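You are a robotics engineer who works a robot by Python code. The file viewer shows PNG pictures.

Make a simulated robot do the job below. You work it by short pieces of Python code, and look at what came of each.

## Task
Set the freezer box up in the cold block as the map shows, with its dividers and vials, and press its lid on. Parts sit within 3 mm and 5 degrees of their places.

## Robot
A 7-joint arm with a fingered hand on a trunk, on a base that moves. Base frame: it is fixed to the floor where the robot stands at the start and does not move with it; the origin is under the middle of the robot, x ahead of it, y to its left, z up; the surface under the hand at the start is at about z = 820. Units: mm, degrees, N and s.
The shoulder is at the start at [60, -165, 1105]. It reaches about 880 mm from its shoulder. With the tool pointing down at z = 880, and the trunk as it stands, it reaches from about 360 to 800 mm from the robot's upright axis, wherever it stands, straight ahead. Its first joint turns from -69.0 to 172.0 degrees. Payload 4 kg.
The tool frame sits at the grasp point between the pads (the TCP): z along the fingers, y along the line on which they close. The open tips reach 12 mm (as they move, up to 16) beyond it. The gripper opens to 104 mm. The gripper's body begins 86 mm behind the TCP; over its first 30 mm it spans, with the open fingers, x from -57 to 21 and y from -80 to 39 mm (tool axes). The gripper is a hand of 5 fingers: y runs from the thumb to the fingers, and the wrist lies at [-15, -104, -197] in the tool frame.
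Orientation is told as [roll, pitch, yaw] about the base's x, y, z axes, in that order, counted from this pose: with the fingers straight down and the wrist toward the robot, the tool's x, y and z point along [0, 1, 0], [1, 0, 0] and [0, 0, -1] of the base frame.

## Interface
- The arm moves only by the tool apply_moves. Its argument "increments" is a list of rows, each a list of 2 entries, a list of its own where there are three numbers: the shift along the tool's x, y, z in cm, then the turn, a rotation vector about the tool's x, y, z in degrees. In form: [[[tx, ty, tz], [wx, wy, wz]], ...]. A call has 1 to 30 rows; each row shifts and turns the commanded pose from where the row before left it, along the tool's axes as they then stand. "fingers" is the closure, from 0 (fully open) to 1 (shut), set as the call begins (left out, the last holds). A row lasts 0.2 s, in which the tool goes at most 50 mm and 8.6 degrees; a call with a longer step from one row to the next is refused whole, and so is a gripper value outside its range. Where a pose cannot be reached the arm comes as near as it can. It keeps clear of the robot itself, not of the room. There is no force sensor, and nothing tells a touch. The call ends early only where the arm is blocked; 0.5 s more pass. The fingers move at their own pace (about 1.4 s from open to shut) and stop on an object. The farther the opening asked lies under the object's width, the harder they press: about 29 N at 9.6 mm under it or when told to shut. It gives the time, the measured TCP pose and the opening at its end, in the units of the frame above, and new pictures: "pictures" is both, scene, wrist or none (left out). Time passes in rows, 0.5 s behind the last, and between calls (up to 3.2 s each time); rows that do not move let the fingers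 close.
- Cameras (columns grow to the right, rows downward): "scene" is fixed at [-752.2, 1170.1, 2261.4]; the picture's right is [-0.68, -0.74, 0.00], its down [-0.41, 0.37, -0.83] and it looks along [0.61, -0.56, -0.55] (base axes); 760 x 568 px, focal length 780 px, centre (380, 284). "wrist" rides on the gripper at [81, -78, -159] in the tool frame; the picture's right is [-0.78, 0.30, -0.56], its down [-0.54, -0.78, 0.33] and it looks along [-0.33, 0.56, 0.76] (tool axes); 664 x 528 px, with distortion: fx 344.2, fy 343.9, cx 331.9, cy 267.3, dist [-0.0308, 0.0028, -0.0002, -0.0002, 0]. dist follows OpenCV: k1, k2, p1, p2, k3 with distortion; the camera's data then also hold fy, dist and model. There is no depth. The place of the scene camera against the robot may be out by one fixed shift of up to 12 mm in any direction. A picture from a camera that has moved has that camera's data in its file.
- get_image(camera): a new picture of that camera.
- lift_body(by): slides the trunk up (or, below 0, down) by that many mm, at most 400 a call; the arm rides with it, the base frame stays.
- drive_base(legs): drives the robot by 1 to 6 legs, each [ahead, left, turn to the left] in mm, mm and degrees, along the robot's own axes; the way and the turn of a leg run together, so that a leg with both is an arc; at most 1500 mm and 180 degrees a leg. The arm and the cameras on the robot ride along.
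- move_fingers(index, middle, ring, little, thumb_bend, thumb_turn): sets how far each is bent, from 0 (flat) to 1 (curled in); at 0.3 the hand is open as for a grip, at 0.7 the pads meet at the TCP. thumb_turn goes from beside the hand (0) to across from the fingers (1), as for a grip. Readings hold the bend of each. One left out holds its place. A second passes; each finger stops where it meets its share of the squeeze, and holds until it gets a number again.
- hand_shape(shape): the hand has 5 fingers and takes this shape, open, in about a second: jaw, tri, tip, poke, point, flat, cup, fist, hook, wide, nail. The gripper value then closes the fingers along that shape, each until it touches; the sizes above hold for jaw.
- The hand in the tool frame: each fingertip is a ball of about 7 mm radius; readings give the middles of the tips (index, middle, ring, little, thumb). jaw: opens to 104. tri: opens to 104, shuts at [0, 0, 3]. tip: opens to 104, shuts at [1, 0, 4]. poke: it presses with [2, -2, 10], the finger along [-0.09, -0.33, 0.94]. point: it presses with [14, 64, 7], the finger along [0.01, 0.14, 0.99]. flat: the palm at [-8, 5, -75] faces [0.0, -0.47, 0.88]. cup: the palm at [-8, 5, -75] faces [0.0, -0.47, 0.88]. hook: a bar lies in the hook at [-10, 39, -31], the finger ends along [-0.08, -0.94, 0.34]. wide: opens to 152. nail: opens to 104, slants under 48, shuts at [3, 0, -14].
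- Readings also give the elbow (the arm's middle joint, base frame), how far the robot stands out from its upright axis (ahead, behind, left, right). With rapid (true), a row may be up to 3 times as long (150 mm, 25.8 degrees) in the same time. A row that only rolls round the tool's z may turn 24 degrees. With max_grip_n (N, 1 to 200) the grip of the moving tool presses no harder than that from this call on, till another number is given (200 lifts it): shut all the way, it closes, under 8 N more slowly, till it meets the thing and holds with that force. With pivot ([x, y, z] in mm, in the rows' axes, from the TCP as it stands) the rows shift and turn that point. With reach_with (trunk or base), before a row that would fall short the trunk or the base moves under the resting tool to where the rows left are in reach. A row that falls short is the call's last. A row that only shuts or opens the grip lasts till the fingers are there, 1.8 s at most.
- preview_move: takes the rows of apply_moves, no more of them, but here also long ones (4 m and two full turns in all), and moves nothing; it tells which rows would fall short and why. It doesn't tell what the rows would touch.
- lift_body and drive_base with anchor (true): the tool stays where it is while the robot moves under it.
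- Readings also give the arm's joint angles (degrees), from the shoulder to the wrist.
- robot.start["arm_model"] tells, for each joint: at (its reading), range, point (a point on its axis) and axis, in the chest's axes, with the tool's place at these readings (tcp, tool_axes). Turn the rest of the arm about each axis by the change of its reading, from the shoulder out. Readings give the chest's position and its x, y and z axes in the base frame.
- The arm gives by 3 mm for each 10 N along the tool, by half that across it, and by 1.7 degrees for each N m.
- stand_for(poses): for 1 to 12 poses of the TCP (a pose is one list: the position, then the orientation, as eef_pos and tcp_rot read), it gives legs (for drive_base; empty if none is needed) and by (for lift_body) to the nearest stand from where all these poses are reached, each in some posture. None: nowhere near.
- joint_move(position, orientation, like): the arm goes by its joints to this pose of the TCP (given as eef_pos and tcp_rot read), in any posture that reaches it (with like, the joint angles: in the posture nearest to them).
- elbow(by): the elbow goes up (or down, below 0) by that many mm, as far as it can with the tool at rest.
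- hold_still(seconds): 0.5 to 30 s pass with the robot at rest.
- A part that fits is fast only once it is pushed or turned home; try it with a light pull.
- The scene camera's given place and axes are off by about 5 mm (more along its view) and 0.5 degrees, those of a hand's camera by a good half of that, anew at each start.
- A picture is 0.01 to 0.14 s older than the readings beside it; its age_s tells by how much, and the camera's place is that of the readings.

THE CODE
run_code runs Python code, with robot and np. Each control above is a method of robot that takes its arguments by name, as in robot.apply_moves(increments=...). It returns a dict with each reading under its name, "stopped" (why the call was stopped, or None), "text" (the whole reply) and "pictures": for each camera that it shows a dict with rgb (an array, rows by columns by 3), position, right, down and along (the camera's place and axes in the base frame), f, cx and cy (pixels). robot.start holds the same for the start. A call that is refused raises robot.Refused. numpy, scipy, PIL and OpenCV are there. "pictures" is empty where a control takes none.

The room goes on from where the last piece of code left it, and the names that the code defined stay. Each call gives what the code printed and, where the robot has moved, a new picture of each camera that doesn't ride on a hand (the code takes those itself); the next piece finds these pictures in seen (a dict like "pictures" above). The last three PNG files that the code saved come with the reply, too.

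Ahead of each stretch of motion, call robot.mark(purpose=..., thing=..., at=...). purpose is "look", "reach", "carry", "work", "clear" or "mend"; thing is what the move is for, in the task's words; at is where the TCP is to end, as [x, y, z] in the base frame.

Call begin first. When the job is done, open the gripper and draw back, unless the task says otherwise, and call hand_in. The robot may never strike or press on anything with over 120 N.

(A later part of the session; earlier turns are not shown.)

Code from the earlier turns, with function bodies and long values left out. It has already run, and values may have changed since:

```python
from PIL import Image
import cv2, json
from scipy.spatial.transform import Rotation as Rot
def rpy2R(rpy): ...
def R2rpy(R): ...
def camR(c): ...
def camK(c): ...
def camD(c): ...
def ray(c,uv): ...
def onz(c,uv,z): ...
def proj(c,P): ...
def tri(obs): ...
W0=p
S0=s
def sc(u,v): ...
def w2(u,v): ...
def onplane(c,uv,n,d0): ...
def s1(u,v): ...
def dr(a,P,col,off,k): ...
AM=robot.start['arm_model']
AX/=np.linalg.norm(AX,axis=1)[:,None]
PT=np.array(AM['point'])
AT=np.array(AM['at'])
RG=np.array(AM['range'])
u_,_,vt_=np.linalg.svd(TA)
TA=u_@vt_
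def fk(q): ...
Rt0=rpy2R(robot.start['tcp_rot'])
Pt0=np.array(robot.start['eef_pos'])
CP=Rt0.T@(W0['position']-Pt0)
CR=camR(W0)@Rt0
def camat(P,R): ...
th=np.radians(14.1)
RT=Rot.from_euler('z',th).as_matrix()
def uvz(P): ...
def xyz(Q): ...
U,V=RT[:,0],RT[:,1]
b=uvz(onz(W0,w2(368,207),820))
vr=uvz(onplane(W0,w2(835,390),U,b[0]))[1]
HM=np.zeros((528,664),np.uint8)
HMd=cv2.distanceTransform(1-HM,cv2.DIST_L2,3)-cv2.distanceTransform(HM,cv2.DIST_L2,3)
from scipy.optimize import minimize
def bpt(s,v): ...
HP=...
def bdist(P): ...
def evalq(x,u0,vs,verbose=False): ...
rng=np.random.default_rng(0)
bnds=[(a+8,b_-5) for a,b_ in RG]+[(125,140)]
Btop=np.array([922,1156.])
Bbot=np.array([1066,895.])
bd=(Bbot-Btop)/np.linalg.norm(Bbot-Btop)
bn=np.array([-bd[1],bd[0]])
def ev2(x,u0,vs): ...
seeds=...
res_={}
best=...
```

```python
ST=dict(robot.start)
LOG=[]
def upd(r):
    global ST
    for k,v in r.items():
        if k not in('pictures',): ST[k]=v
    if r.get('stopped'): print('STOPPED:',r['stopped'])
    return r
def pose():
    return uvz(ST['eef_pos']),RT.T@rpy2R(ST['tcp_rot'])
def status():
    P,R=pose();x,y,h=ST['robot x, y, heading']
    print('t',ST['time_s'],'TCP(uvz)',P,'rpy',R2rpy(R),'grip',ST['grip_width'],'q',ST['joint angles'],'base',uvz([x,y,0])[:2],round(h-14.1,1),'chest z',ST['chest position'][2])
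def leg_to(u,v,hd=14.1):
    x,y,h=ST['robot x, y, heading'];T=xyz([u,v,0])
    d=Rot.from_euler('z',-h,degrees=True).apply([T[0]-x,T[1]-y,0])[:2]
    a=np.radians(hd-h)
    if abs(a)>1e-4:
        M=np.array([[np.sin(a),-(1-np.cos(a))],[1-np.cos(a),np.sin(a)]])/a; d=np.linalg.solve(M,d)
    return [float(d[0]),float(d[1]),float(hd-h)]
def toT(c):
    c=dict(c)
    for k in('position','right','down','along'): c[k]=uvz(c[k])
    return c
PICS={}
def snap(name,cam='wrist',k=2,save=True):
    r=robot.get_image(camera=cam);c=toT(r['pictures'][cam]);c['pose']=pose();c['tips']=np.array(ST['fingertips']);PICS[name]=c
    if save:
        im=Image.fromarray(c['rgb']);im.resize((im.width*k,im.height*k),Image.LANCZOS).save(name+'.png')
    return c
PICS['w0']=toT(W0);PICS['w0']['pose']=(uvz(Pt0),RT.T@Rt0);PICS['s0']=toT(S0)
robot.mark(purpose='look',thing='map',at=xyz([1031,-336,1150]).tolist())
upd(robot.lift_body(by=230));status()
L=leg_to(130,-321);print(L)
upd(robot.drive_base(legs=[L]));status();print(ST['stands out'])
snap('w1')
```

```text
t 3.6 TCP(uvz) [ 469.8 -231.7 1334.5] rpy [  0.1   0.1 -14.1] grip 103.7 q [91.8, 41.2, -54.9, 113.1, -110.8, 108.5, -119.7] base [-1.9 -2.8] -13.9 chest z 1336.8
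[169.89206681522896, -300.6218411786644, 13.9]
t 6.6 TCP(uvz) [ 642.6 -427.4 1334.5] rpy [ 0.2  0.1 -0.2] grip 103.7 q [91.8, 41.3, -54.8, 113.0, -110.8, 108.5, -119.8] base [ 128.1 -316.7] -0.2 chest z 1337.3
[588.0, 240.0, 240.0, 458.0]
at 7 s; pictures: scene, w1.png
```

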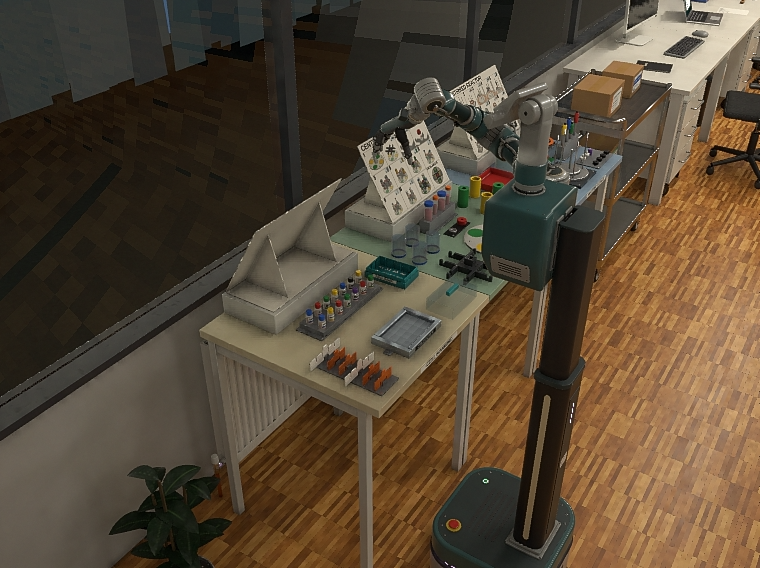

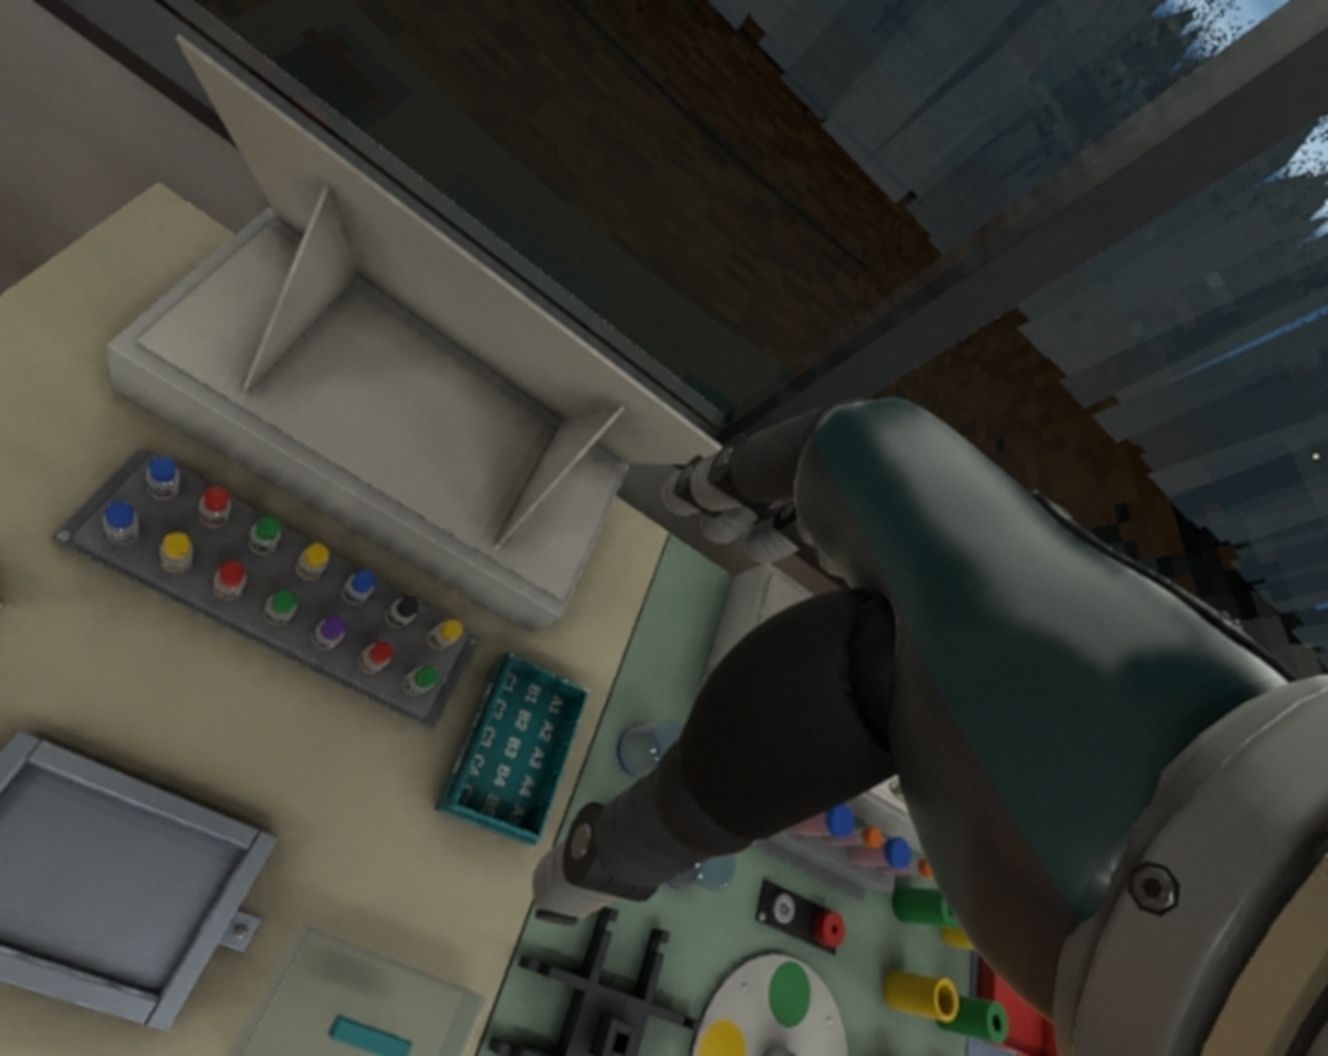

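```python
PICS['s1']=toT(seen['scene'])
A,B,S=PICS['w0'],PICS['w1'],PICS['s1']
def T2(a,b): return tri([(A,w2(*a)),(B,w2(*b))])
print('gusset top R',T2((952,138),(624,407)))
print('gusset foot R',T2((775,335),(497,548)))
print('gusset foot L',T2((527,190),(245,391)))
print('base top L',T2((388,146),(108,346)))
print('base bot L',T2((368,207),(113,388)))
print('blue cap',T2((481,272),(162,468)),T2((465,322),(118,514)))
print('yellow',T2((759,421),(453,630)))
print('block',T2((447,565),(22,732)),T2((683,636),(277,838)))
print('board top R',T2((1094,170),(724,448)))
print('board top L',tri([(S,sc(262,287)),(B,w2(180,38))]))
print('bot L',tri([(S,sc(146,530)),(B,w2(272,208))]))
print('table corner',onz(B,w2(160,183),820),onz(B,w2(670,535),820),onz(B,w2(478,1050),820))
a=np.array(Image.fromarray(S['rgb']).crop((330,380,600,568)).resize((270*4,188*4),Image.LANCZOS))
def drw(a,c,P,col,off,k,closed=False):
    uv=(proj(c,P)-off+.5)*k
    cv2.polylines(a,[np.round(uv*16).astype(np.int32)],closed,col,1,cv2.LINE_AA,4)
for z in (0,250):
    drw(a,S,[[128+i*240,-317+j*240,z] for i,j in((1,1),(1,-1),(-1,-1),(-1,1))],(255,255,0),(330,380),4,True)
for v in (-317+240,-317-240): drw(a,S,[[128,v,0],[700,v,0]],(0,255,255),(330,380),4)
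Image.fromarray(a).save('s1.png')
```

```text
gusset top R (array([ 936.7, -449.4, 1096. ]), [0.1, 0.1])
gusset foot R (array([ 873.2, -446.3,  903.4]), [0.8, 0.8])
gusset foot L (array([ 876.2, -198. ,  897.6]), [0.7, 0.6])
base top L (array([ 850.8, -101.1,  888.9]), [0.5, 0.4])
base bot L (array([ 848.2, -102.4,  829. ]), [0.5, 0.4])
blue cap (array([ 787.8, -187.5,  884.9]), [0.7, 0.6]) (array([ 739.9, -187.4,  884.8]), [0.6, 0.5])
yellow (array([ 790.2, -450.6,  880.6]), [0.8, 0.8])
block (array([ 585.8, -226.8,  843.1]), [0.4, 0.4]) (array([ 586.9, -412.9,  846.7]), [0.5, 0.5])
board top R (array([ 899.3, -516.9, 1158.3]), [4.7, 4.5])
board top L (array([ 917.6, -110.9, 1154.6]), [2.4, 6.3])
bot L (array([1061.7, -103.9,  898.8]), [1.3, 2.1])
table corner [1064.2    8.2  820. ] [1060.8 -648.8  820. ] [ 496.2 -648.9  820. ]
at 7 s; pictures: s1.png
```

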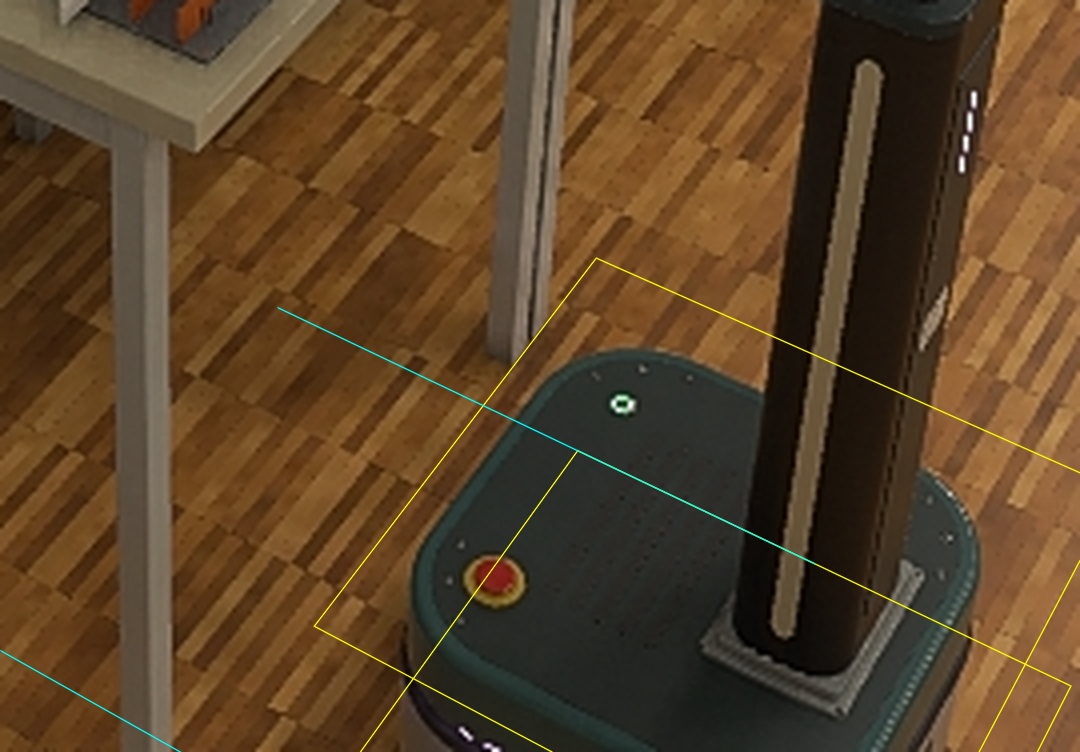

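```python
L=leg_to(362,-320);print(L)
upd(robot.drive_base(legs=[L]));status()
def chest():
    return uvz(ST['chest position']),RT.T@np.array(ST['chest axes']).T
def fkT(q):
    C,Rc=chest();P,R,pts=fk(q);return C+Rc@P,Rc@R,pts@Rc.T+C
def rows_from(P0,R0_,poses):
    rows=[];P,R=P0,R0_
    for Pn,Rn in poses:
        rows.append([(R.T@(Pn-P)/10).tolist(),np.degrees(Rot.from_matrix(R.T@Rn).as_rotvec()).tolist()]);P,R=Pn,Rn
    return rows
q0=np.array(ST['joint angles']);print(fkT(q0)[0],pose()[0])
q1=res_[(-120,-330,-540)][0][2][:7]
for t in np.linspace(0,1,11):
    P,R,pts=fkT(q0+(q1-q0)*t);hp=HP@R.T+P
    print(round(t,1),P,R2rpy(R),round(min(bdist(h) for h in hp)),pts[5])
P0,R0_=pose()
rows=rows_from(P0,R0_,[fkT(q0+(q1-q0)*t)[:2] for t in np.linspace(0,1,17)[1:]])
print(robot.preview_move(increments=rows)['text'])
```

```text
[233.8867641869465, -2.940044583123404, 0.1999999999999993]
t 9.1 TCP(uvz) [ 874.6 -428.2 1334.4] rpy [ 0.2  0.3 -0.1] grip 103.7 q [91.8, 41.3, -54.9, 112.9, -110.8, 108.4, -119.8] base [ 363.4 -318.4] -0.2 chest z 1334.9
[ 874.4 -426.1 1333.7] [ 874.6 -428.2 1334.4]
0.0 [ 874.4 -426.1 1333.7] [ 0.   0.1 -0.1] 174 [ 770.2 -440.9 1531.1]
0.1 [ 888.3 -407.4 1302.9] [ 2.2 11.  -2. ] 133 [ 822.5 -427.5 1515.8]
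0.2 [ 899.6 -390.1 1273.4] [ 3.6 21.2 -4.8] 96 [ 871.1 -415.1 1493.8]
0.3 [ 909.8 -374.8 1245.7] [ 4.1 30.6 -8.8] 65 [ 914.9 -404.9 1467.3]
0.4 [ 920.  -361.8 1220.4] [  3.4  38.8 -14.3] 44 [ 953.5 -398.  1438.6]
0.5 [ 931.5 -351.2 1197.7] [  1.5  45.6 -21.7] 32 [ 986.8 -394.9 1410. ]
0.6 [ 945.  -343.2 1178.1] [ -1.5  50.7 -30.7] 25 [1014.8 -395.9 1384. ]
0.7 [ 961.2 -337.9 1162.3] [ -5.2  54.1 -40.9] 23 [1037.9 -400.6 1362.8]
0.8 [ 980.3 -335.2 1151.1] [ -8.2  55.8 -51.1] 27 [1056.3 -408.3 1348.4]
0.9 [1002.3 -334.8 1145.9] [ -9.3  56.3 -59.8] 38 [1070.3 -417.7 1342.2]
1.0 [1026.7 -336.  1147.9] [ -7.8  55.9 -66.3] 56 [1079.8 -427.4 1345. ]
every row is in reach
fingertips at the last pose, as now bent (base frame): [[1100.0, -95.0, 1099.0], [1088.0, -107.0, 1099.0], [1078.0, -121.0, 1103.0], [1078.0, -141.0, 1116.0], [1056.0, -48.0, 1197.0]]
at 9 s; pictures: scene
```

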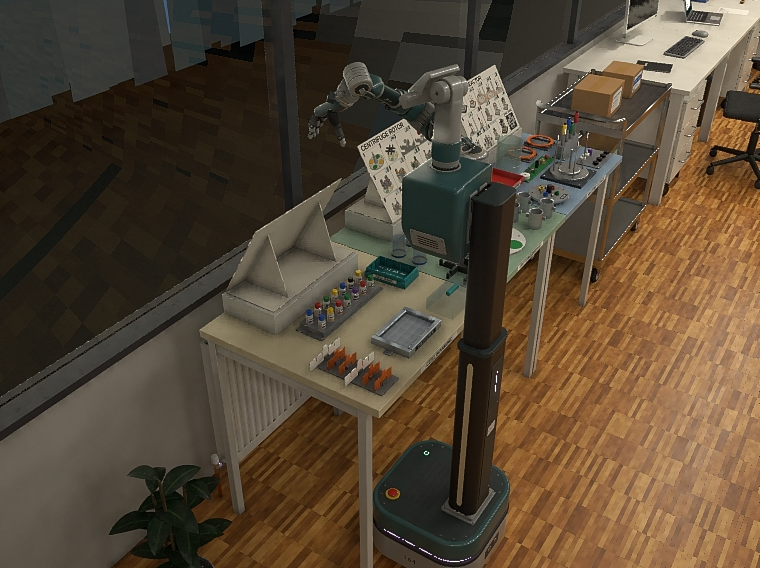

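```python
poses=[]
for t in np.linspace(0,1,17)[1:]:
    P,R,_=fkT(q0+(q1-q0)*t);P=P+np.array([0,-2,40*np.sin(np.pi*t**1.5)]);poses.append((P,R))
print([round(min(bdist(h) for h in HP@R.T+P)) for P,R in poses])
rows=rows_from(P0,R0_,poses)
t_=robot.preview_move(increments=rows)['text'];print(t_)
if 'every row' in t_:
    upd(robot.apply_moves(increments=rows));status();print(poses[-1][0],R2rpy(poses[-1][1]))
    snap('m1')
```

```text
[150, 129, 110, 94, 80, 68, 59, 51, 46, 43, 42, 42, 43, 45, 49, 56]
every row is in reach
fingertips at the last pose, as now bent (base frame): [[1101.0, -97.0, 1099.0], [1088.0, -109.0, 1099.0], [1079.0, -123.0, 1103.0], [1079.0, -143.0, 1116.0], [1057.0, -50.0, 1197.0]]
t 12.9 TCP(uvz) [1028.  -337.9 1150.5] rpy [ -8.   55.8 -66.2] grip 103.8 q [90.2, 5.9, -85.2, 22.7, -76.8, 100.4, -101.2] base [ 363.7 -318.5] -0.2 chest z 1336.1
[1026.7 -338.  1147.9] [ -7.8  55.9 -66.3]
at 13 s; pictures: scene, m1.png
```

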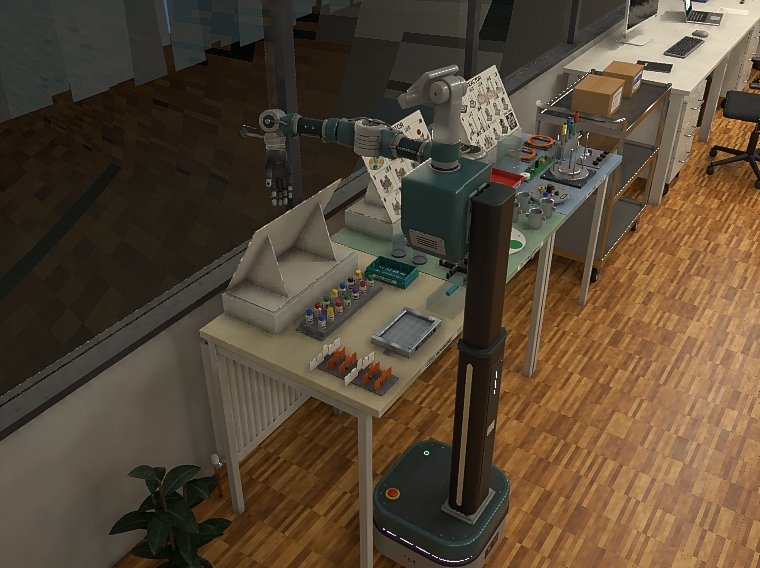

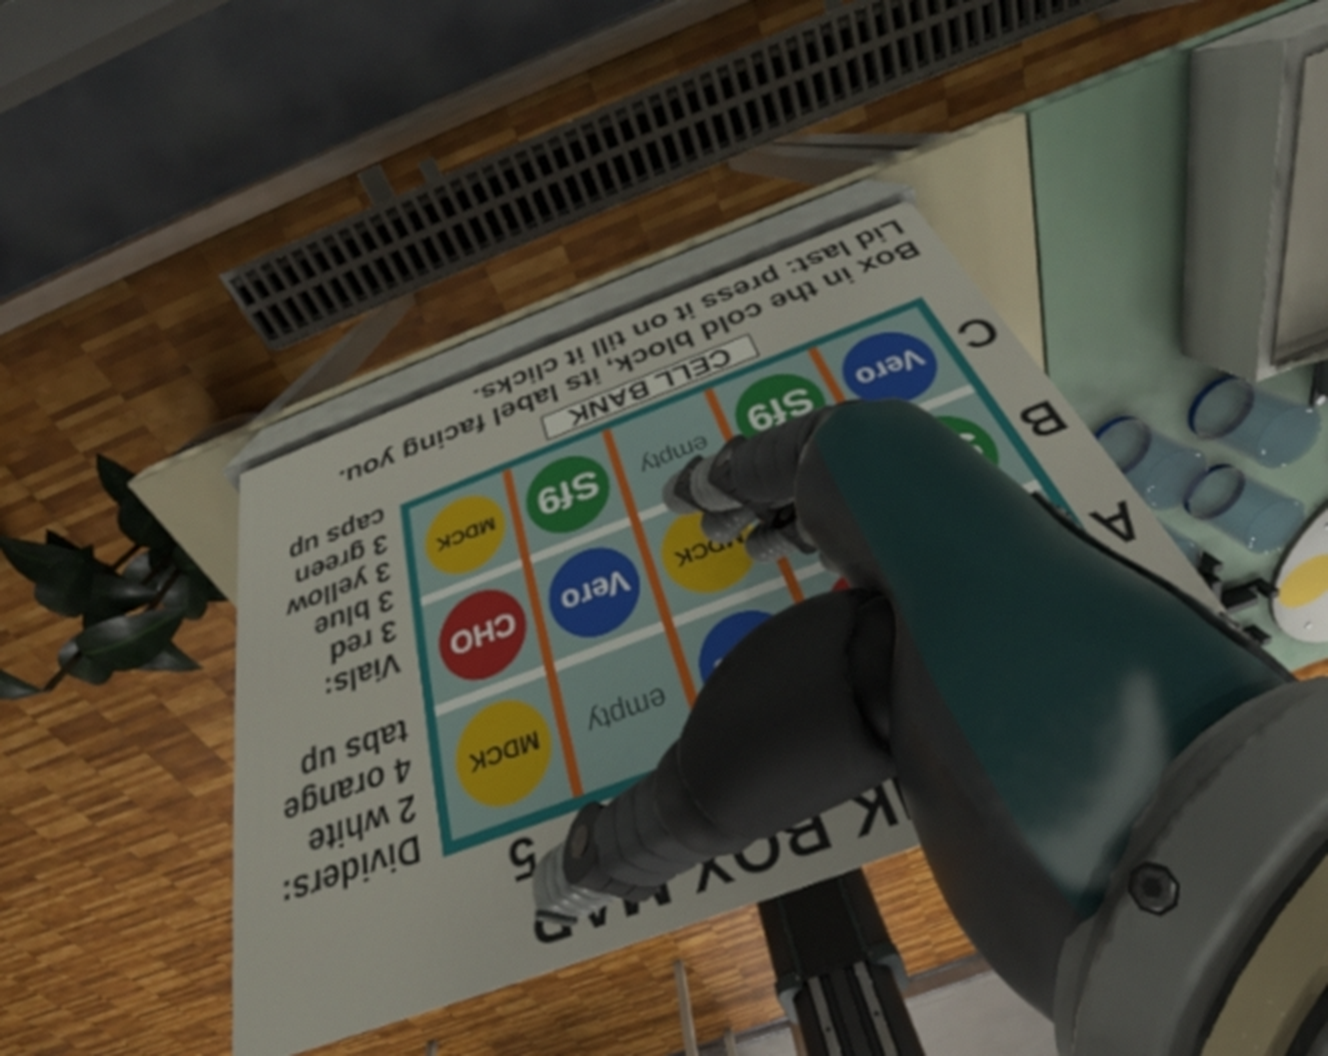

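```python
M=PICS['m1']
nb=np.array([bn[0],0,bn[1]]);d0=nb@bpt(0,0)
def rect_board(c,name):
    ss,vv=np.meshgrid(np.linspace(-0.1,1.1,720),np.linspace(-570,-70,1000),indexing='ij')
    q=Btop+(Bbot-Btop)*ss[...,None];G=np.stack([q[...,0],vv,q[...,1]],-1).reshape(-1,3)
    uv=proj(c,G).reshape(720,1000,2).astype(np.float32)
    Image.fromarray(cv2.remap(c['rgb'],uv[...,0],uv[...,1],cv2.INTER_CUBIC)).save(name)
rect_board(M,'r1.png')
cells={}
for n,uv in dict(C1=(890,368),C5=(465,535),A5=(503,752),B4=(595,592),C2=(780,410)).items(): cells[n]=onplane(M,w2(*uv),nb,d0);print(n,cells[n])
ec=(cells['C5']-cells['C1'])/4;er=(cells['A5']-cells['C5'])/2
G=np.array([cells['C1']+ec*i+er*j for i,j in[(0,2),(1,2),(2,2),(0,1),(1,1)]]);print(G)
from scipy.ndimage import map_coordinates
def vis(c,G):
    uv=proj(c,G);return np.minimum(map_coordinates(HMd,[np.clip(uv[:,1],0,527),np.clip(uv[:,0],0,663)],order=1),np.minimum(332-np.abs(uv[:,0]-332),264-np.abs(uv[:,1]-264)))
for i,(P,R) in enumerate(poses):
    c=camat(P,R);print(i,c['position'],round((c['position']@nb-d0)),vis(c,G))
qc=np.array(ST['joint angles'])
def cost(q):
    P,R,pts=fkT(q);c=camat(P,R);v=vis(c,G)
    cl=min(bdist(h) for h in HP@R.T+P)
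    return np.sum(((q-qc)/30)**2)*0.2+np.sum(((q-q0)/30)**2)*0.03+np.maximum(0,25-v).sum()*0.1+0.1*max(0,55-cl)+0.1*max(0,190-(c['position']@nb-d0))
out=[]
for k in range(12):
    o=minimize(cost,qc+rng.normal(0,20,7),bounds=bnds[:7],method='L-BFGS-B',options=dict(eps=1e-2,maxiter=80));out.append((o.fun,o.x))
out.sort(key=lambda t:t[0])
for f,q in out[:4]:
    P,R,_=fkT(q);c=camat(P,R);print(round(f,2),q,P,R2rpy(R),c['position'],vis(c,G))
```

```text
C1 [1014.3 -474.2  988.7]
C5 [1014.5 -251.1  988.3]
A5 [ 960.4 -252.4 1086.3]
B4 [ 987.2 -307.9 1037.8]
C2 [1014.6 -418.5  988.1]
[[ 960.2 -475.5 1086.7]
 [ 960.3 -419.8 1086.6]
 [ 960.3 -364.  1086.5]
 [ 987.3 -474.9 1037.7]
 [ 987.3 -419.1 1037.6]]
0 [ 827.8 -338.8 1487. ] 77 [ 55.   88.6 118.4  66.   87.3]
1 [ 857.9 -330.3 1478.5] 100 [39.2 62.2 93.  39.8 59.7]
2 [ 887.3 -322.6 1468.7] 121 [26.1 39.1 70.9 15.5 34.8]
3 [ 915.7 -316.  1457.5] 140 [ 9.1 19.8 52.2 -8.  12.4]
4 [ 943.  -310.7 1445.2] 158 [ -6.9   2.8  40.8 -26.7   5.7]
5 [ 969.1 -307.1 1431.8] 174 [-21.8 -12.9  31.  -30.7   5.1]
6 [ 993.8 -305.3 1417.6] 189 [-36.1 -23.   22.5 -25.4   4.6]
7 [1017.1 -305.4 1402.8] 202 [-48.8 -26.6  16.4 -20.5   7. ]
8 [1039.  -307.7 1387.4] 214 [-49.1 -30.2  11.2 -13.7   9.6]
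9 [1059.4 -312.  1371.8] 225 [-42.2 -33.4   4.3  -6.6  10.2]
10 [1078.5 -318.3 1356.3] 234 [-35.5 -39.2  -5.4  -1.8   8.8]
11 [1096.1 -326.3 1341. ] 242 [-31.1 -40.3  -2.1  -0.4   4. ]
12 [1112.3 -335.9 1326.5] 249 [-29.  -36.    3.7  -1.6  -4.6]
13 [1126.9 -346.6 1313.5] 256 [-28.5 -30.6  16.6  -4.6 -15.7]
14 [1140.  -358.1 1302.8] 262 [-28.5 -33.5  10.8  -6.4 -29.9]
15 [1151.3 -369.8 1295.2] 268 [-29.9 -43.3 -11.9  -8.4 -45.6]
0.41 [  95.5   16.8  -82.7   31.5  -92.5  106.1 -110.4] [1030.4 -463.7 1201. ] [ -7.8  41.3 -59.5] [1137.9 -446.3 1363.4] [ 25.   57.8  79.   45.8 100.7]
0.42 [ 95.7   0.5 -74.7  34.8 -72.2 107.1 -98.2] [ 950.5 -209.  1263.8] [  3.7  63.4 -37.8] [1082.7 -223.3 1407.2] [52.8 60.4 25.  73.9 82.4]
0.47 [ 101.2   25.   -88.2   44.2  -83.2  100.5 -104.5] [1029.7 -468.6 1246.7] [  3.   40.7 -53.2] [1116.3 -464.5 1421.9] [25.  59.3 72.9 41.8 87.9]
0.57 [  99.1   26.2  -68.7   45.3  -96.2  105.8 -109. ] [1031.2 -476.3 1303. ] [ 12.   39.2 -43.4] [1098.4 -477.6 1486.6] [25.  60.5 75.7 42.7 79.8]
at 13 s; pictures: r1.png
```

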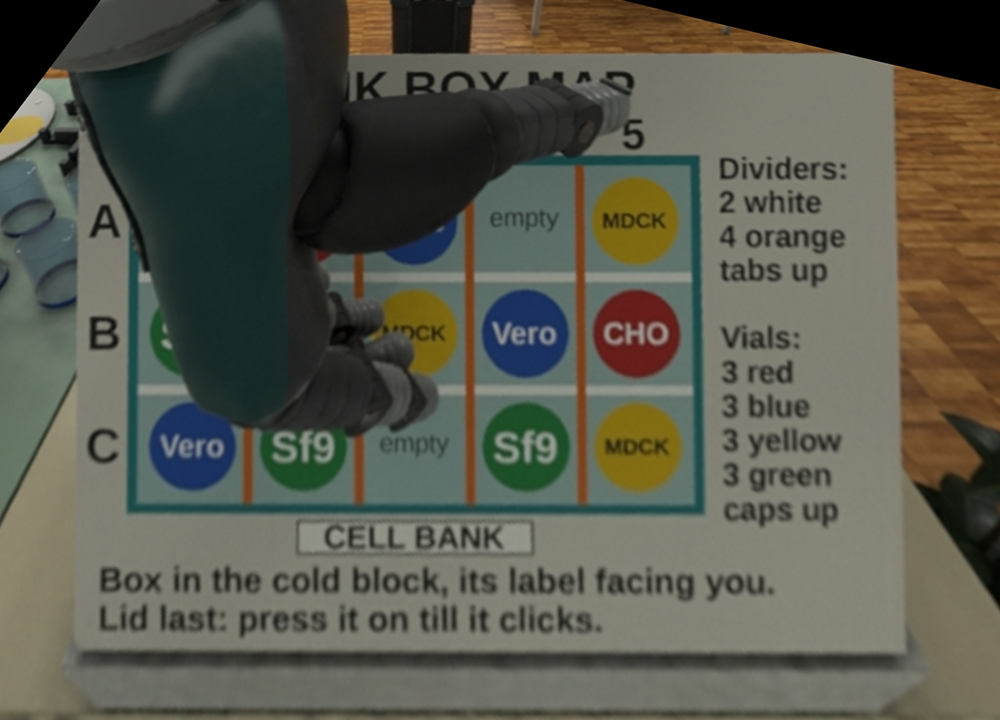

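```python
from scipy.spatial.transform import Slerp
import re
print(robot.preview_move(increments=[[[0,0,0],[0,0,0]]])['text'])
P,R=pose();print(xyz(np.array(ST['fingertips'])@R.T+P))
P,R=poses[-1];print(xyz(np.array(ST['fingertips'])@R.T+P))
def interp(P0,R0_,wps,step=40,astep=7.5):
    out=[]
    for w in wps:
        P1,R1=np.array(w[0],float),w[1];st=w[2] if len(w)>2 else step
        rv=Rot.from_matrix(R0_.T@R1).as_rotvec()
        n=max(1,int(np.ceil(max(np.linalg.norm(P1-P0)/st,np.degrees(np.linalg.norm(rv))/astep)-1e-6)))
        for i in range(1,n+1): out.append((P0+(P1-P0)*i/n,R0_@Rot.from_rotvec(rv*i/n).as_matrix()))
        P0,R0_=P1,R1
    return out
CMD=poses[-1]
P1,R1=np.array([1030,-464,1205.]),rpy2R([-7.8,41.3,-59.5])
ps=interp(*CMD,[(P1,R1)])
print([round(min(bdist(h) for h in HP@R.T+P)) for P,R in ps])
rows=rows_from(*CMD,ps)
t_=robot.preview_move(increments=rows)['text'];print(t_)
if 'every row' in t_:
    robot.mark(purpose='look',thing='map',at=xyz(P1).tolist())
    upd(robot.apply_moves(increments=rows));status();CMD=ps[-1]
    rect_board(snap('m2'),'r2.png')
```

```text
every row is in reach
fingertips at the last pose, as now bent (base frame): [[1101.0, -97.0, 1099.0], [1088.0, -109.0, 1099.0], [1079.0, -123.0, 1103.0], [1079.0, -143.0, 1116.0], [1057.0, -50.0, 1197.0]]
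[[1101.   -96.3 1100.5]
 [1089.7 -109.  1100. ]
 [1080.  -122.5 1104. ]
 [1079.2 -143.4 1117.5]
 [1058.2  -50.6 1199. ]]
[[1099.8  -96.5 1097.8]
 [1088.4 -109.2 1097.3]
 [1078.6 -122.7 1101.2]
 [1077.7 -143.6 1114.7]
 [1057.1  -51.  1196.5]]
[67, 78, 89, 101]
every row is in reach
fingertips at the last pose, as now bent (base frame): [[1145.0, -224.0, 1166.0], [1134.0, -237.0, 1166.0], [1125.0, -251.0, 1171.0], [1125.0, -269.0, 1188.0], [1080.0, -166.0, 1244.0]]
t 14.9 TCP(uvz) [1029.3 -463.8 1204.6] rpy [ -8.1  41.2 -59.3] grip 103.8 q [98.1, 17.6, -91.1, 33.5, -84.8, 104.2, -109.2] base [ 363.7 -318.5] -0.2 chest z 1337.4
at 15 s; pictures: scene, m2.png, r2.png
```

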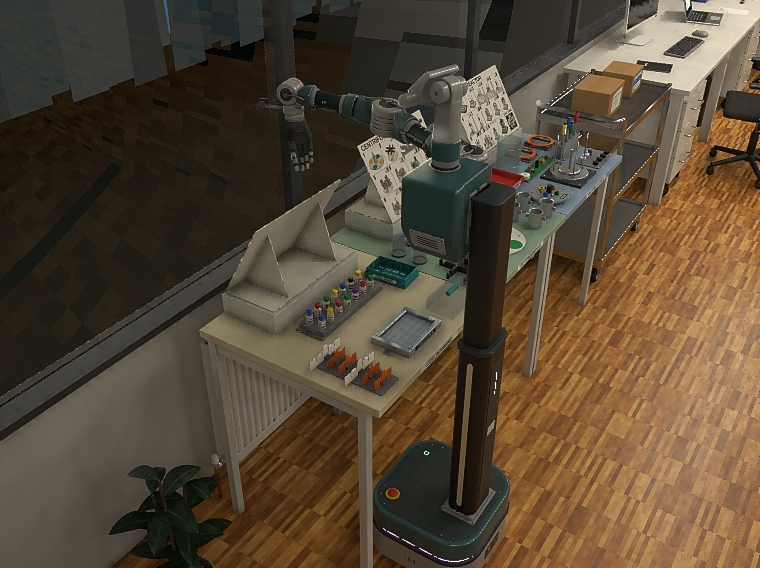

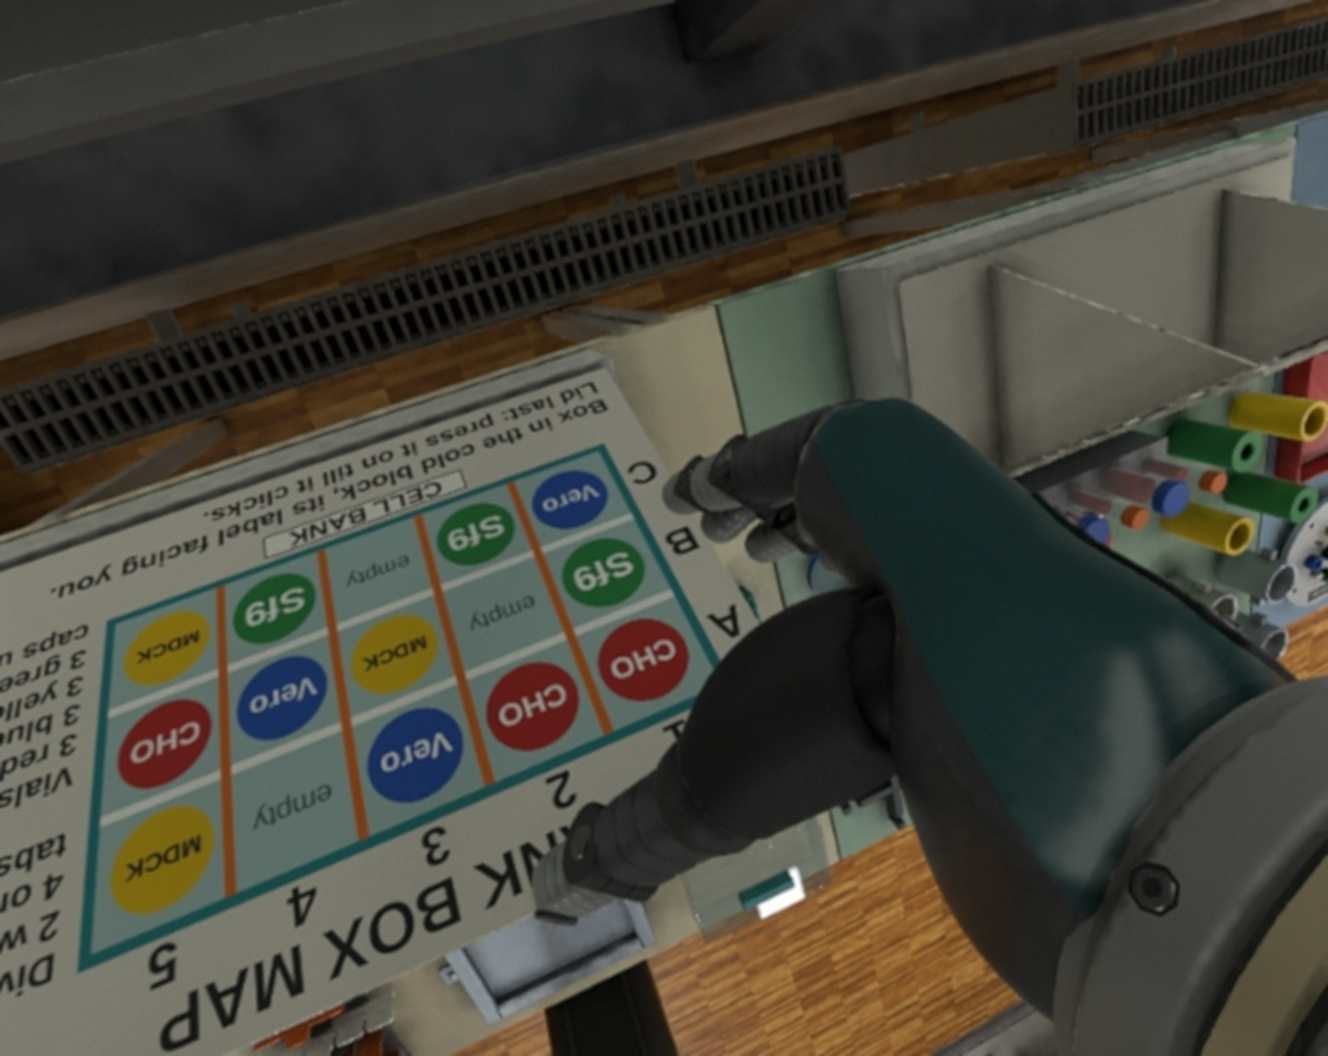

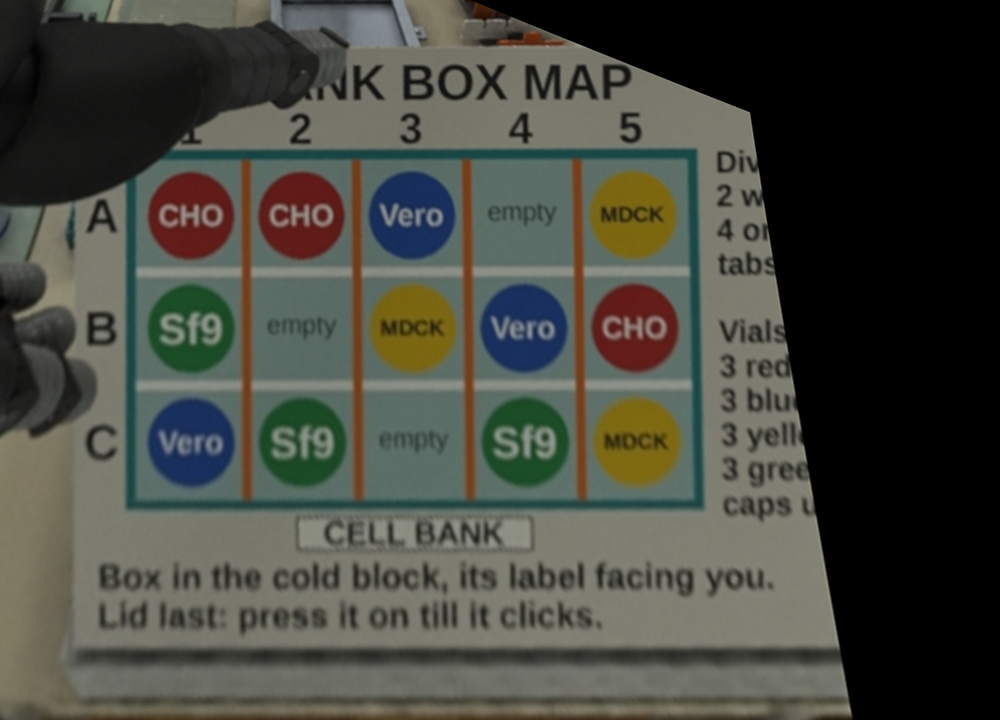

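```python
MAP={'A':['red','red','blue',None,'yellow'],'B':['green',None,'yellow','blue','red'],'C':['blue','green',None,'green','yellow']}
def crop(c,box,k,name=None,gain=1.0):
    a=np.clip(c['rgb'].astype(float)*gain,0,255).astype('uint8')
    im=Image.fromarray(a).crop(box).resize(((box[2]-box[0])*k,(box[3]-box[1])*k),Image.BICUBIC)
    if name: im.save(name)
    return np.array(im)
crop(B,(200,310,320,430),9,'c1.png',1.5)
crop(S,(355,245,430,300),14,'c2.png',1.5)
from scipy.optimize import least_squares
def ik(P,R,base,qs,w=0.02):
    ch=np.array([base[0]+3,base[1],base[2]])
    def f(q):
        p,r,_=fk(q);return np.r_[(p+ch-P),np.degrees(Rot.from_matrix(r@R.T).as_rotvec())*3,w*(q-qs),0.3*((q-RG.mean(1))/(np.ptp(RG,axis=1)/2))**4*3]
    o=least_squares(f,np.clip(qs,RG[:,0]+1,RG[:,1]-1),bounds=(RG[:,0],RG[:,1]));return o.x,np.linalg.norm(o.fun[:6])
for base in [(130,-280,1150),(130,-280,1250)]:
  print(base)
  for n,P,ys in [('box',(760,-570,845),(-90,-60,0,90)),('block',(520,-320,850),(-90,-45,0,45,90)),('vialL',(790,-187,875),(-45,0,45)),('vialR',(790,-450,875),(-45,0,45)),('divN',(450,-90,860),(0,)),('divF',(690,-90,860),(0,)),('lid',(490,-570,870),(0,))]:
    for y in ys:
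        q,e=ik(np.array(P,float),rpy2R([0,0,y]),base,q0);print('  ',n,y,q,round(e,1))
```

```text
(130, -280, 1150)
   box -90 [  73.9   35.5  -81.1   69.3 -133.2  105.   -59.5] 0.0
   box -60 [  69.7   44.7  -77.7   83.8 -140.3   91.8  -81.5] 0.0
   box 0 [  62.6   58.2  -70.    89.1 -124.6   54.6 -143.9] 0.0
   box 90 [  77.6   24.7 -147.     2.  -164.   -97.4 -115.4] 34.5
   block -90 [  84.9   17.9 -103.4  112.3  -96.2  114.8    6.5] 0.0
   block -45 [  79.9   24.8 -102.   128.3 -126.4  115.   -32.7] 0.0
   block 0 [  62.5   41.9  -87.2  138.8 -152.3   96.9  -88.6] 0.0
   block 45 [  58.5   55.8  -78.7  135.3 -134.4   60.8 -142.1] 0.0
   block 90 [ 118.4   36.5 -147.   127.7 -109.2    9.7 -172. ] 25.8
   vialL -45 [  80.1   -6.3  -87.6   52.  -135.7   95.3  -77.3] 0.0
   vialL 0 [  76.1    9.1  -82.3   72.5 -138.2   74.5 -113.2] 0.0
   vialL 45 [  74.3   14.7  -77.2   68.4 -111.9   55.5 -172. ] 0.0
   vialR -45 [  74.7   33.   -79.8   82.1 -139.7   91.7  -87.6] 0.0
   vialR 0 [  68.8   43.7  -71.9   88.2 -131.2   65.5 -133.1] 0.0
   vialR 45 [ 104.    43.1 -126.9   86.7  -90.1   25.1 -172. ] 34.5
   divN 0 [  76.    -7.7  -99.6  116.2 -137.2  109.6  -60.2] 0.0
   divF 0 [  75.2   -0.7  -88.1   81.  -141.5   84.5  -96.6] 0.0
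   lid 0 [  67.4  100.4  -90.6  141.5 -138.8   49.2 -119.8] 0.0
(130, -280, 1250)
   box -90 [  65.    30.7  -81.2   59.5 -138.1   95.   -58.2] 0.0
   box -60 [  61.6   40.5  -80.2   75.1 -145.7   81.8  -77.6] 0.0
   box 0 [  55.5   53.6  -74.1   80.6 -130.9   43.  -140.9] 0.0
   box 90 [  69.3   23.  -147.     2.  -164.   -86.6 -121.2] 22.0
   block -90 [  67.6   17.7 -101.8  104.1 -114.7  115.     1.4] 0.0
   block -45 [  59.3   26.   -99.3  119.2 -148.9  113.6  -41.8] 0.0
   block 0 [  66.    39.2 -109.5  128.8 -164.    83.6  -76.1] 0.1
   block 45 [  48.5   53.2  -85.4  125.7 -149.3   50.3 -141. ] 0.0
   block 90 [ 101.7   33.6 -147.   116.  -118.4    4.1 -172. ] 13.5
   vialL -45 [  71.3  -10.3  -91.    41.4 -140.6   85.2  -76.1] 0.0
   vialL 0 [  68.2    6.7  -86.6   64.8 -144.5   64.8 -110.6] 0.0
   vialL 45 [  74.1   12.2  -95.1   60.4 -104.4   38.3 -172. ] 0.1
   vialR -45 [  66.4   30.1  -82.6   75.  -145.7   82.3  -84.1] 0.0
   vialR 0 [  61.1   40.8  -75.8   81.3 -138.1   54.8 -130. ] 0.0
   vialR 45 [  95.9   36.6 -135.1   79.   -90.1   11.6 -172. ] 31.0
   divN 0 [  61.7   -5.3 -107.   108.4 -154.   104.   -64.4] 0.0
   divF 0 [  66.4   -2.3  -93.4   73.  -149.3   75.5  -94.4] 0.0
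   lid 0 [  66.2   90.7 -109.   132.3 -164.    42.5 -102.1] 1.4
at 15 s; pictures: c1.png, c2.png
```

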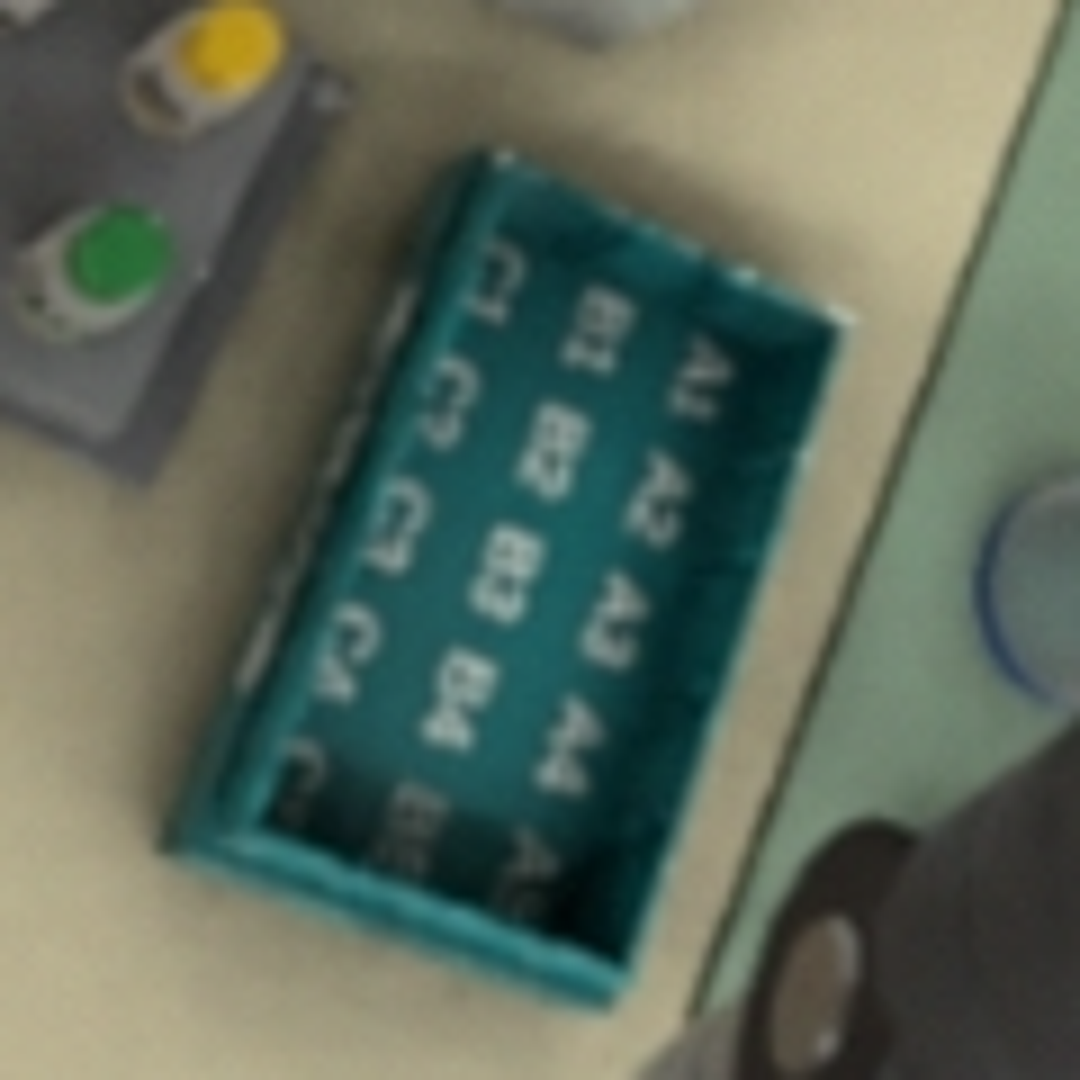

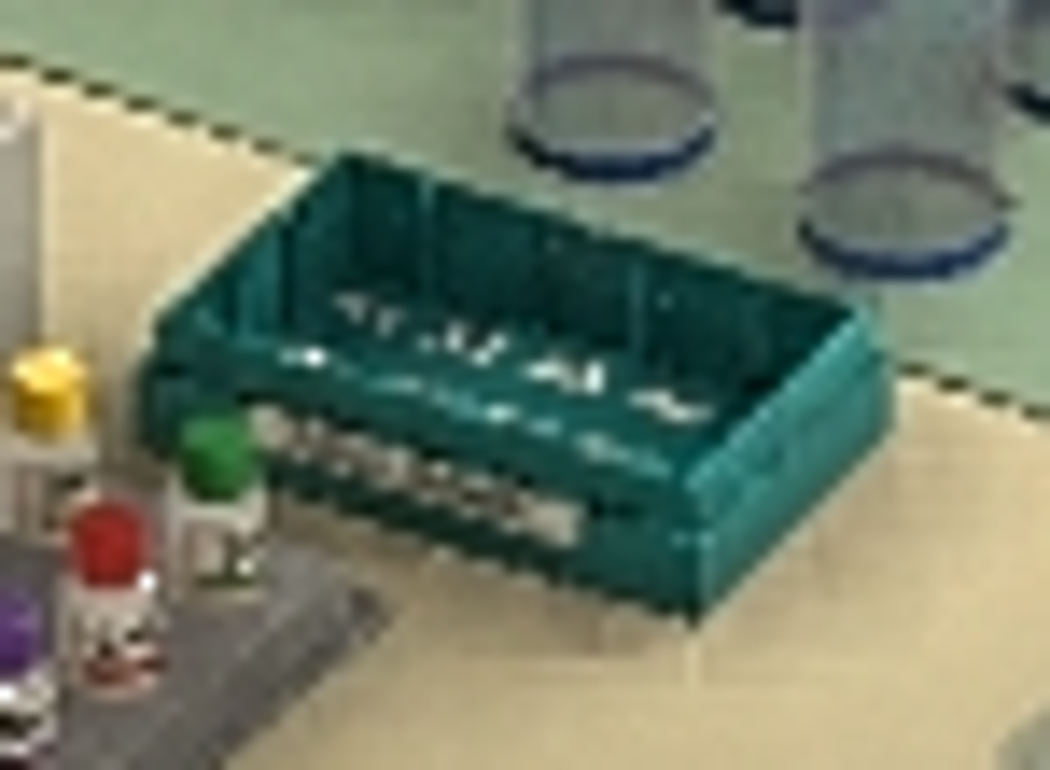

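```python
def cmd_from_preview():
    t=robot.preview_move(increments=[[[0,0,0],[0,0,0]]])['text']
    tips=uvz(np.array(json.loads(re.search(r'\(base frame\): (\[\[.*\]\])',t).group(1))))
    return tips
def resync():
    global CMD
    CMD=pose()
def go(wps,fingers=None,step=40,astep=7.5,pre=0,post=0,check=True,quiet=False,**kw):
    global CMD
    ps=[CMD]*pre+interp(*CMD,wps,step,astep);ps+= [ps[-1]]*post
    rows=rows_from(*CMD,ps)
    assert len(rows)<=30,len(rows)
    if check:
        t_=robot.preview_move(increments=rows)['text']
        if 'every row' not in t_: raise RuntimeError(t_)
    if fingers is not None: kw['fingers']=fingers
    r=upd(robot.apply_moves(increments=rows,**kw));CMD=ps[-1]
    P,R=pose();e=P-CMD[0];ea=np.degrees(Rot.from_matrix(R@CMD[1].T).as_rotvec())
    if not quiet: print('t',ST['time_s'],'TCP',P,'rpy',R2rpy(R),'err',e,ea,'grip',ST['grip_width'],'q',np.round(ST['joint angles']).astype(int).tolist())
    if r.get('stopped'): raise RuntimeError(r['text'])
    return r
def Y(y): return rpy2R([0,0,y])
for P1,R1 in [((985,-560,1255),rpy2R([0,0,-90])),((985,-560,1255),rpy2R([-15,0,-90])),((985,-560,1255),rpy2R([-10,15,-75]))]:
    ps=interp(*CMD,[(P1,R1)]);print([round(min(bdist(h) for h in HP@R.T+P)) for P,R in ps],(HP@R1.T+P1)[:,2].min())
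    print(robot.preview_move(increments=rows_from(*CMD,ps))['text'])
```

```text
[99, 97, 94, 93, 93, 95, 99, 105] 1251.0
every row is in reach
fingertips at the last pose, as now bent (base frame): [[1112.0, -358.0, 1254.0], [1095.0, -363.0, 1253.0], [1079.0, -367.0, 1257.0], [1064.0, -369.0, 1276.0], [1077.0, -246.0, 1255.0]]
[98, 96, 94, 94, 98, 104, 111] 1250.5493082505177
every row is in reach
fingertips at the last pose, as now bent (base frame): [[1111.0, -358.0, 1253.0], [1095.0, -363.0, 1256.0], [1080.0, -366.0, 1264.0], [1070.0, -367.0, 1286.0], [1077.0, -245.0, 1255.0]]
[98, 95, 96, 102] 1235.8695350542796
every row is in reach
fingertips at the last pose, as now bent (base frame): [[1123.0, -348.0, 1239.0], [1109.0, -358.0, 1240.0], [1096.0, -367.0, 1247.0], [1088.0, -376.0, 1268.0], [1063.0, -253.0, 1270.0]]
at 15 s; pictures: scene
```

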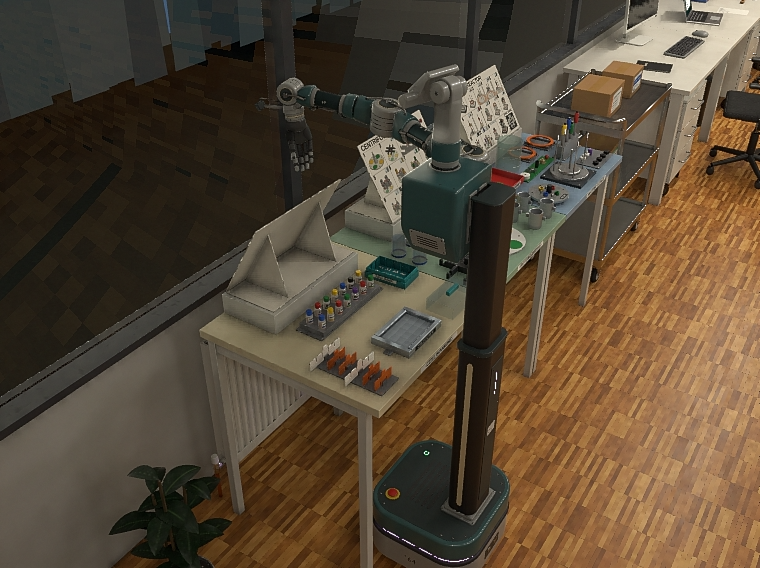

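```python
robot.mark(purpose='reach',thing='freezer box',at=xyz([752,-572,845]).tolist())
go([((990,-578,1218),Y(-90))])
upd(robot.drive_base(legs=[leg_to(122,-310)]));status()
upd(robot.lift_body(by=-185));status()
c=snap('b1')
print(cmd_from_preview()-(np.array(ST['fingertips'])@pose()[1].T+pose()[0]))
```

```text
t 17.5 TCP [ 989.1 -579.1 1220.3] rpy [  0.1   0.1 -90.1] err [-0.9 -1.1  2.3] [ 0.1 -0.1 -0.1] grip 103.8 q [112, 32, -114, 74, -99, 106, -56]
t 20.0 TCP(uvz) [ 743.9 -569.8 1221.5] rpy [  0.    0.2 -89.9] grip 103.8 q [112.1, 31.9, -113.6, 73.8, -99.1, 106.5, -55.9] base [ 116.7 -314.2] -0.2 chest z 1337.5
t 22.9 TCP(uvz) [ 743.6 -569.  1036. ] rpy [  0.1   0.2 -89.9] grip 103.8 q [112.0, 31.9, -113.5, 73.8, -99.2, 106.6, -55.9] base [ 116.6 -314.2] -0.2 chest z 1153.1
[[ 0.6 -2.5  0.1]
 [-0.2 -1.1 -0.8]
 [ 0.  -1.6 -0.6]
 [ 1.2 -2.  -0.3]
 [ 0.4 -1.8 -2.3]]
at 23 s; pictures: scene, b1.png
```

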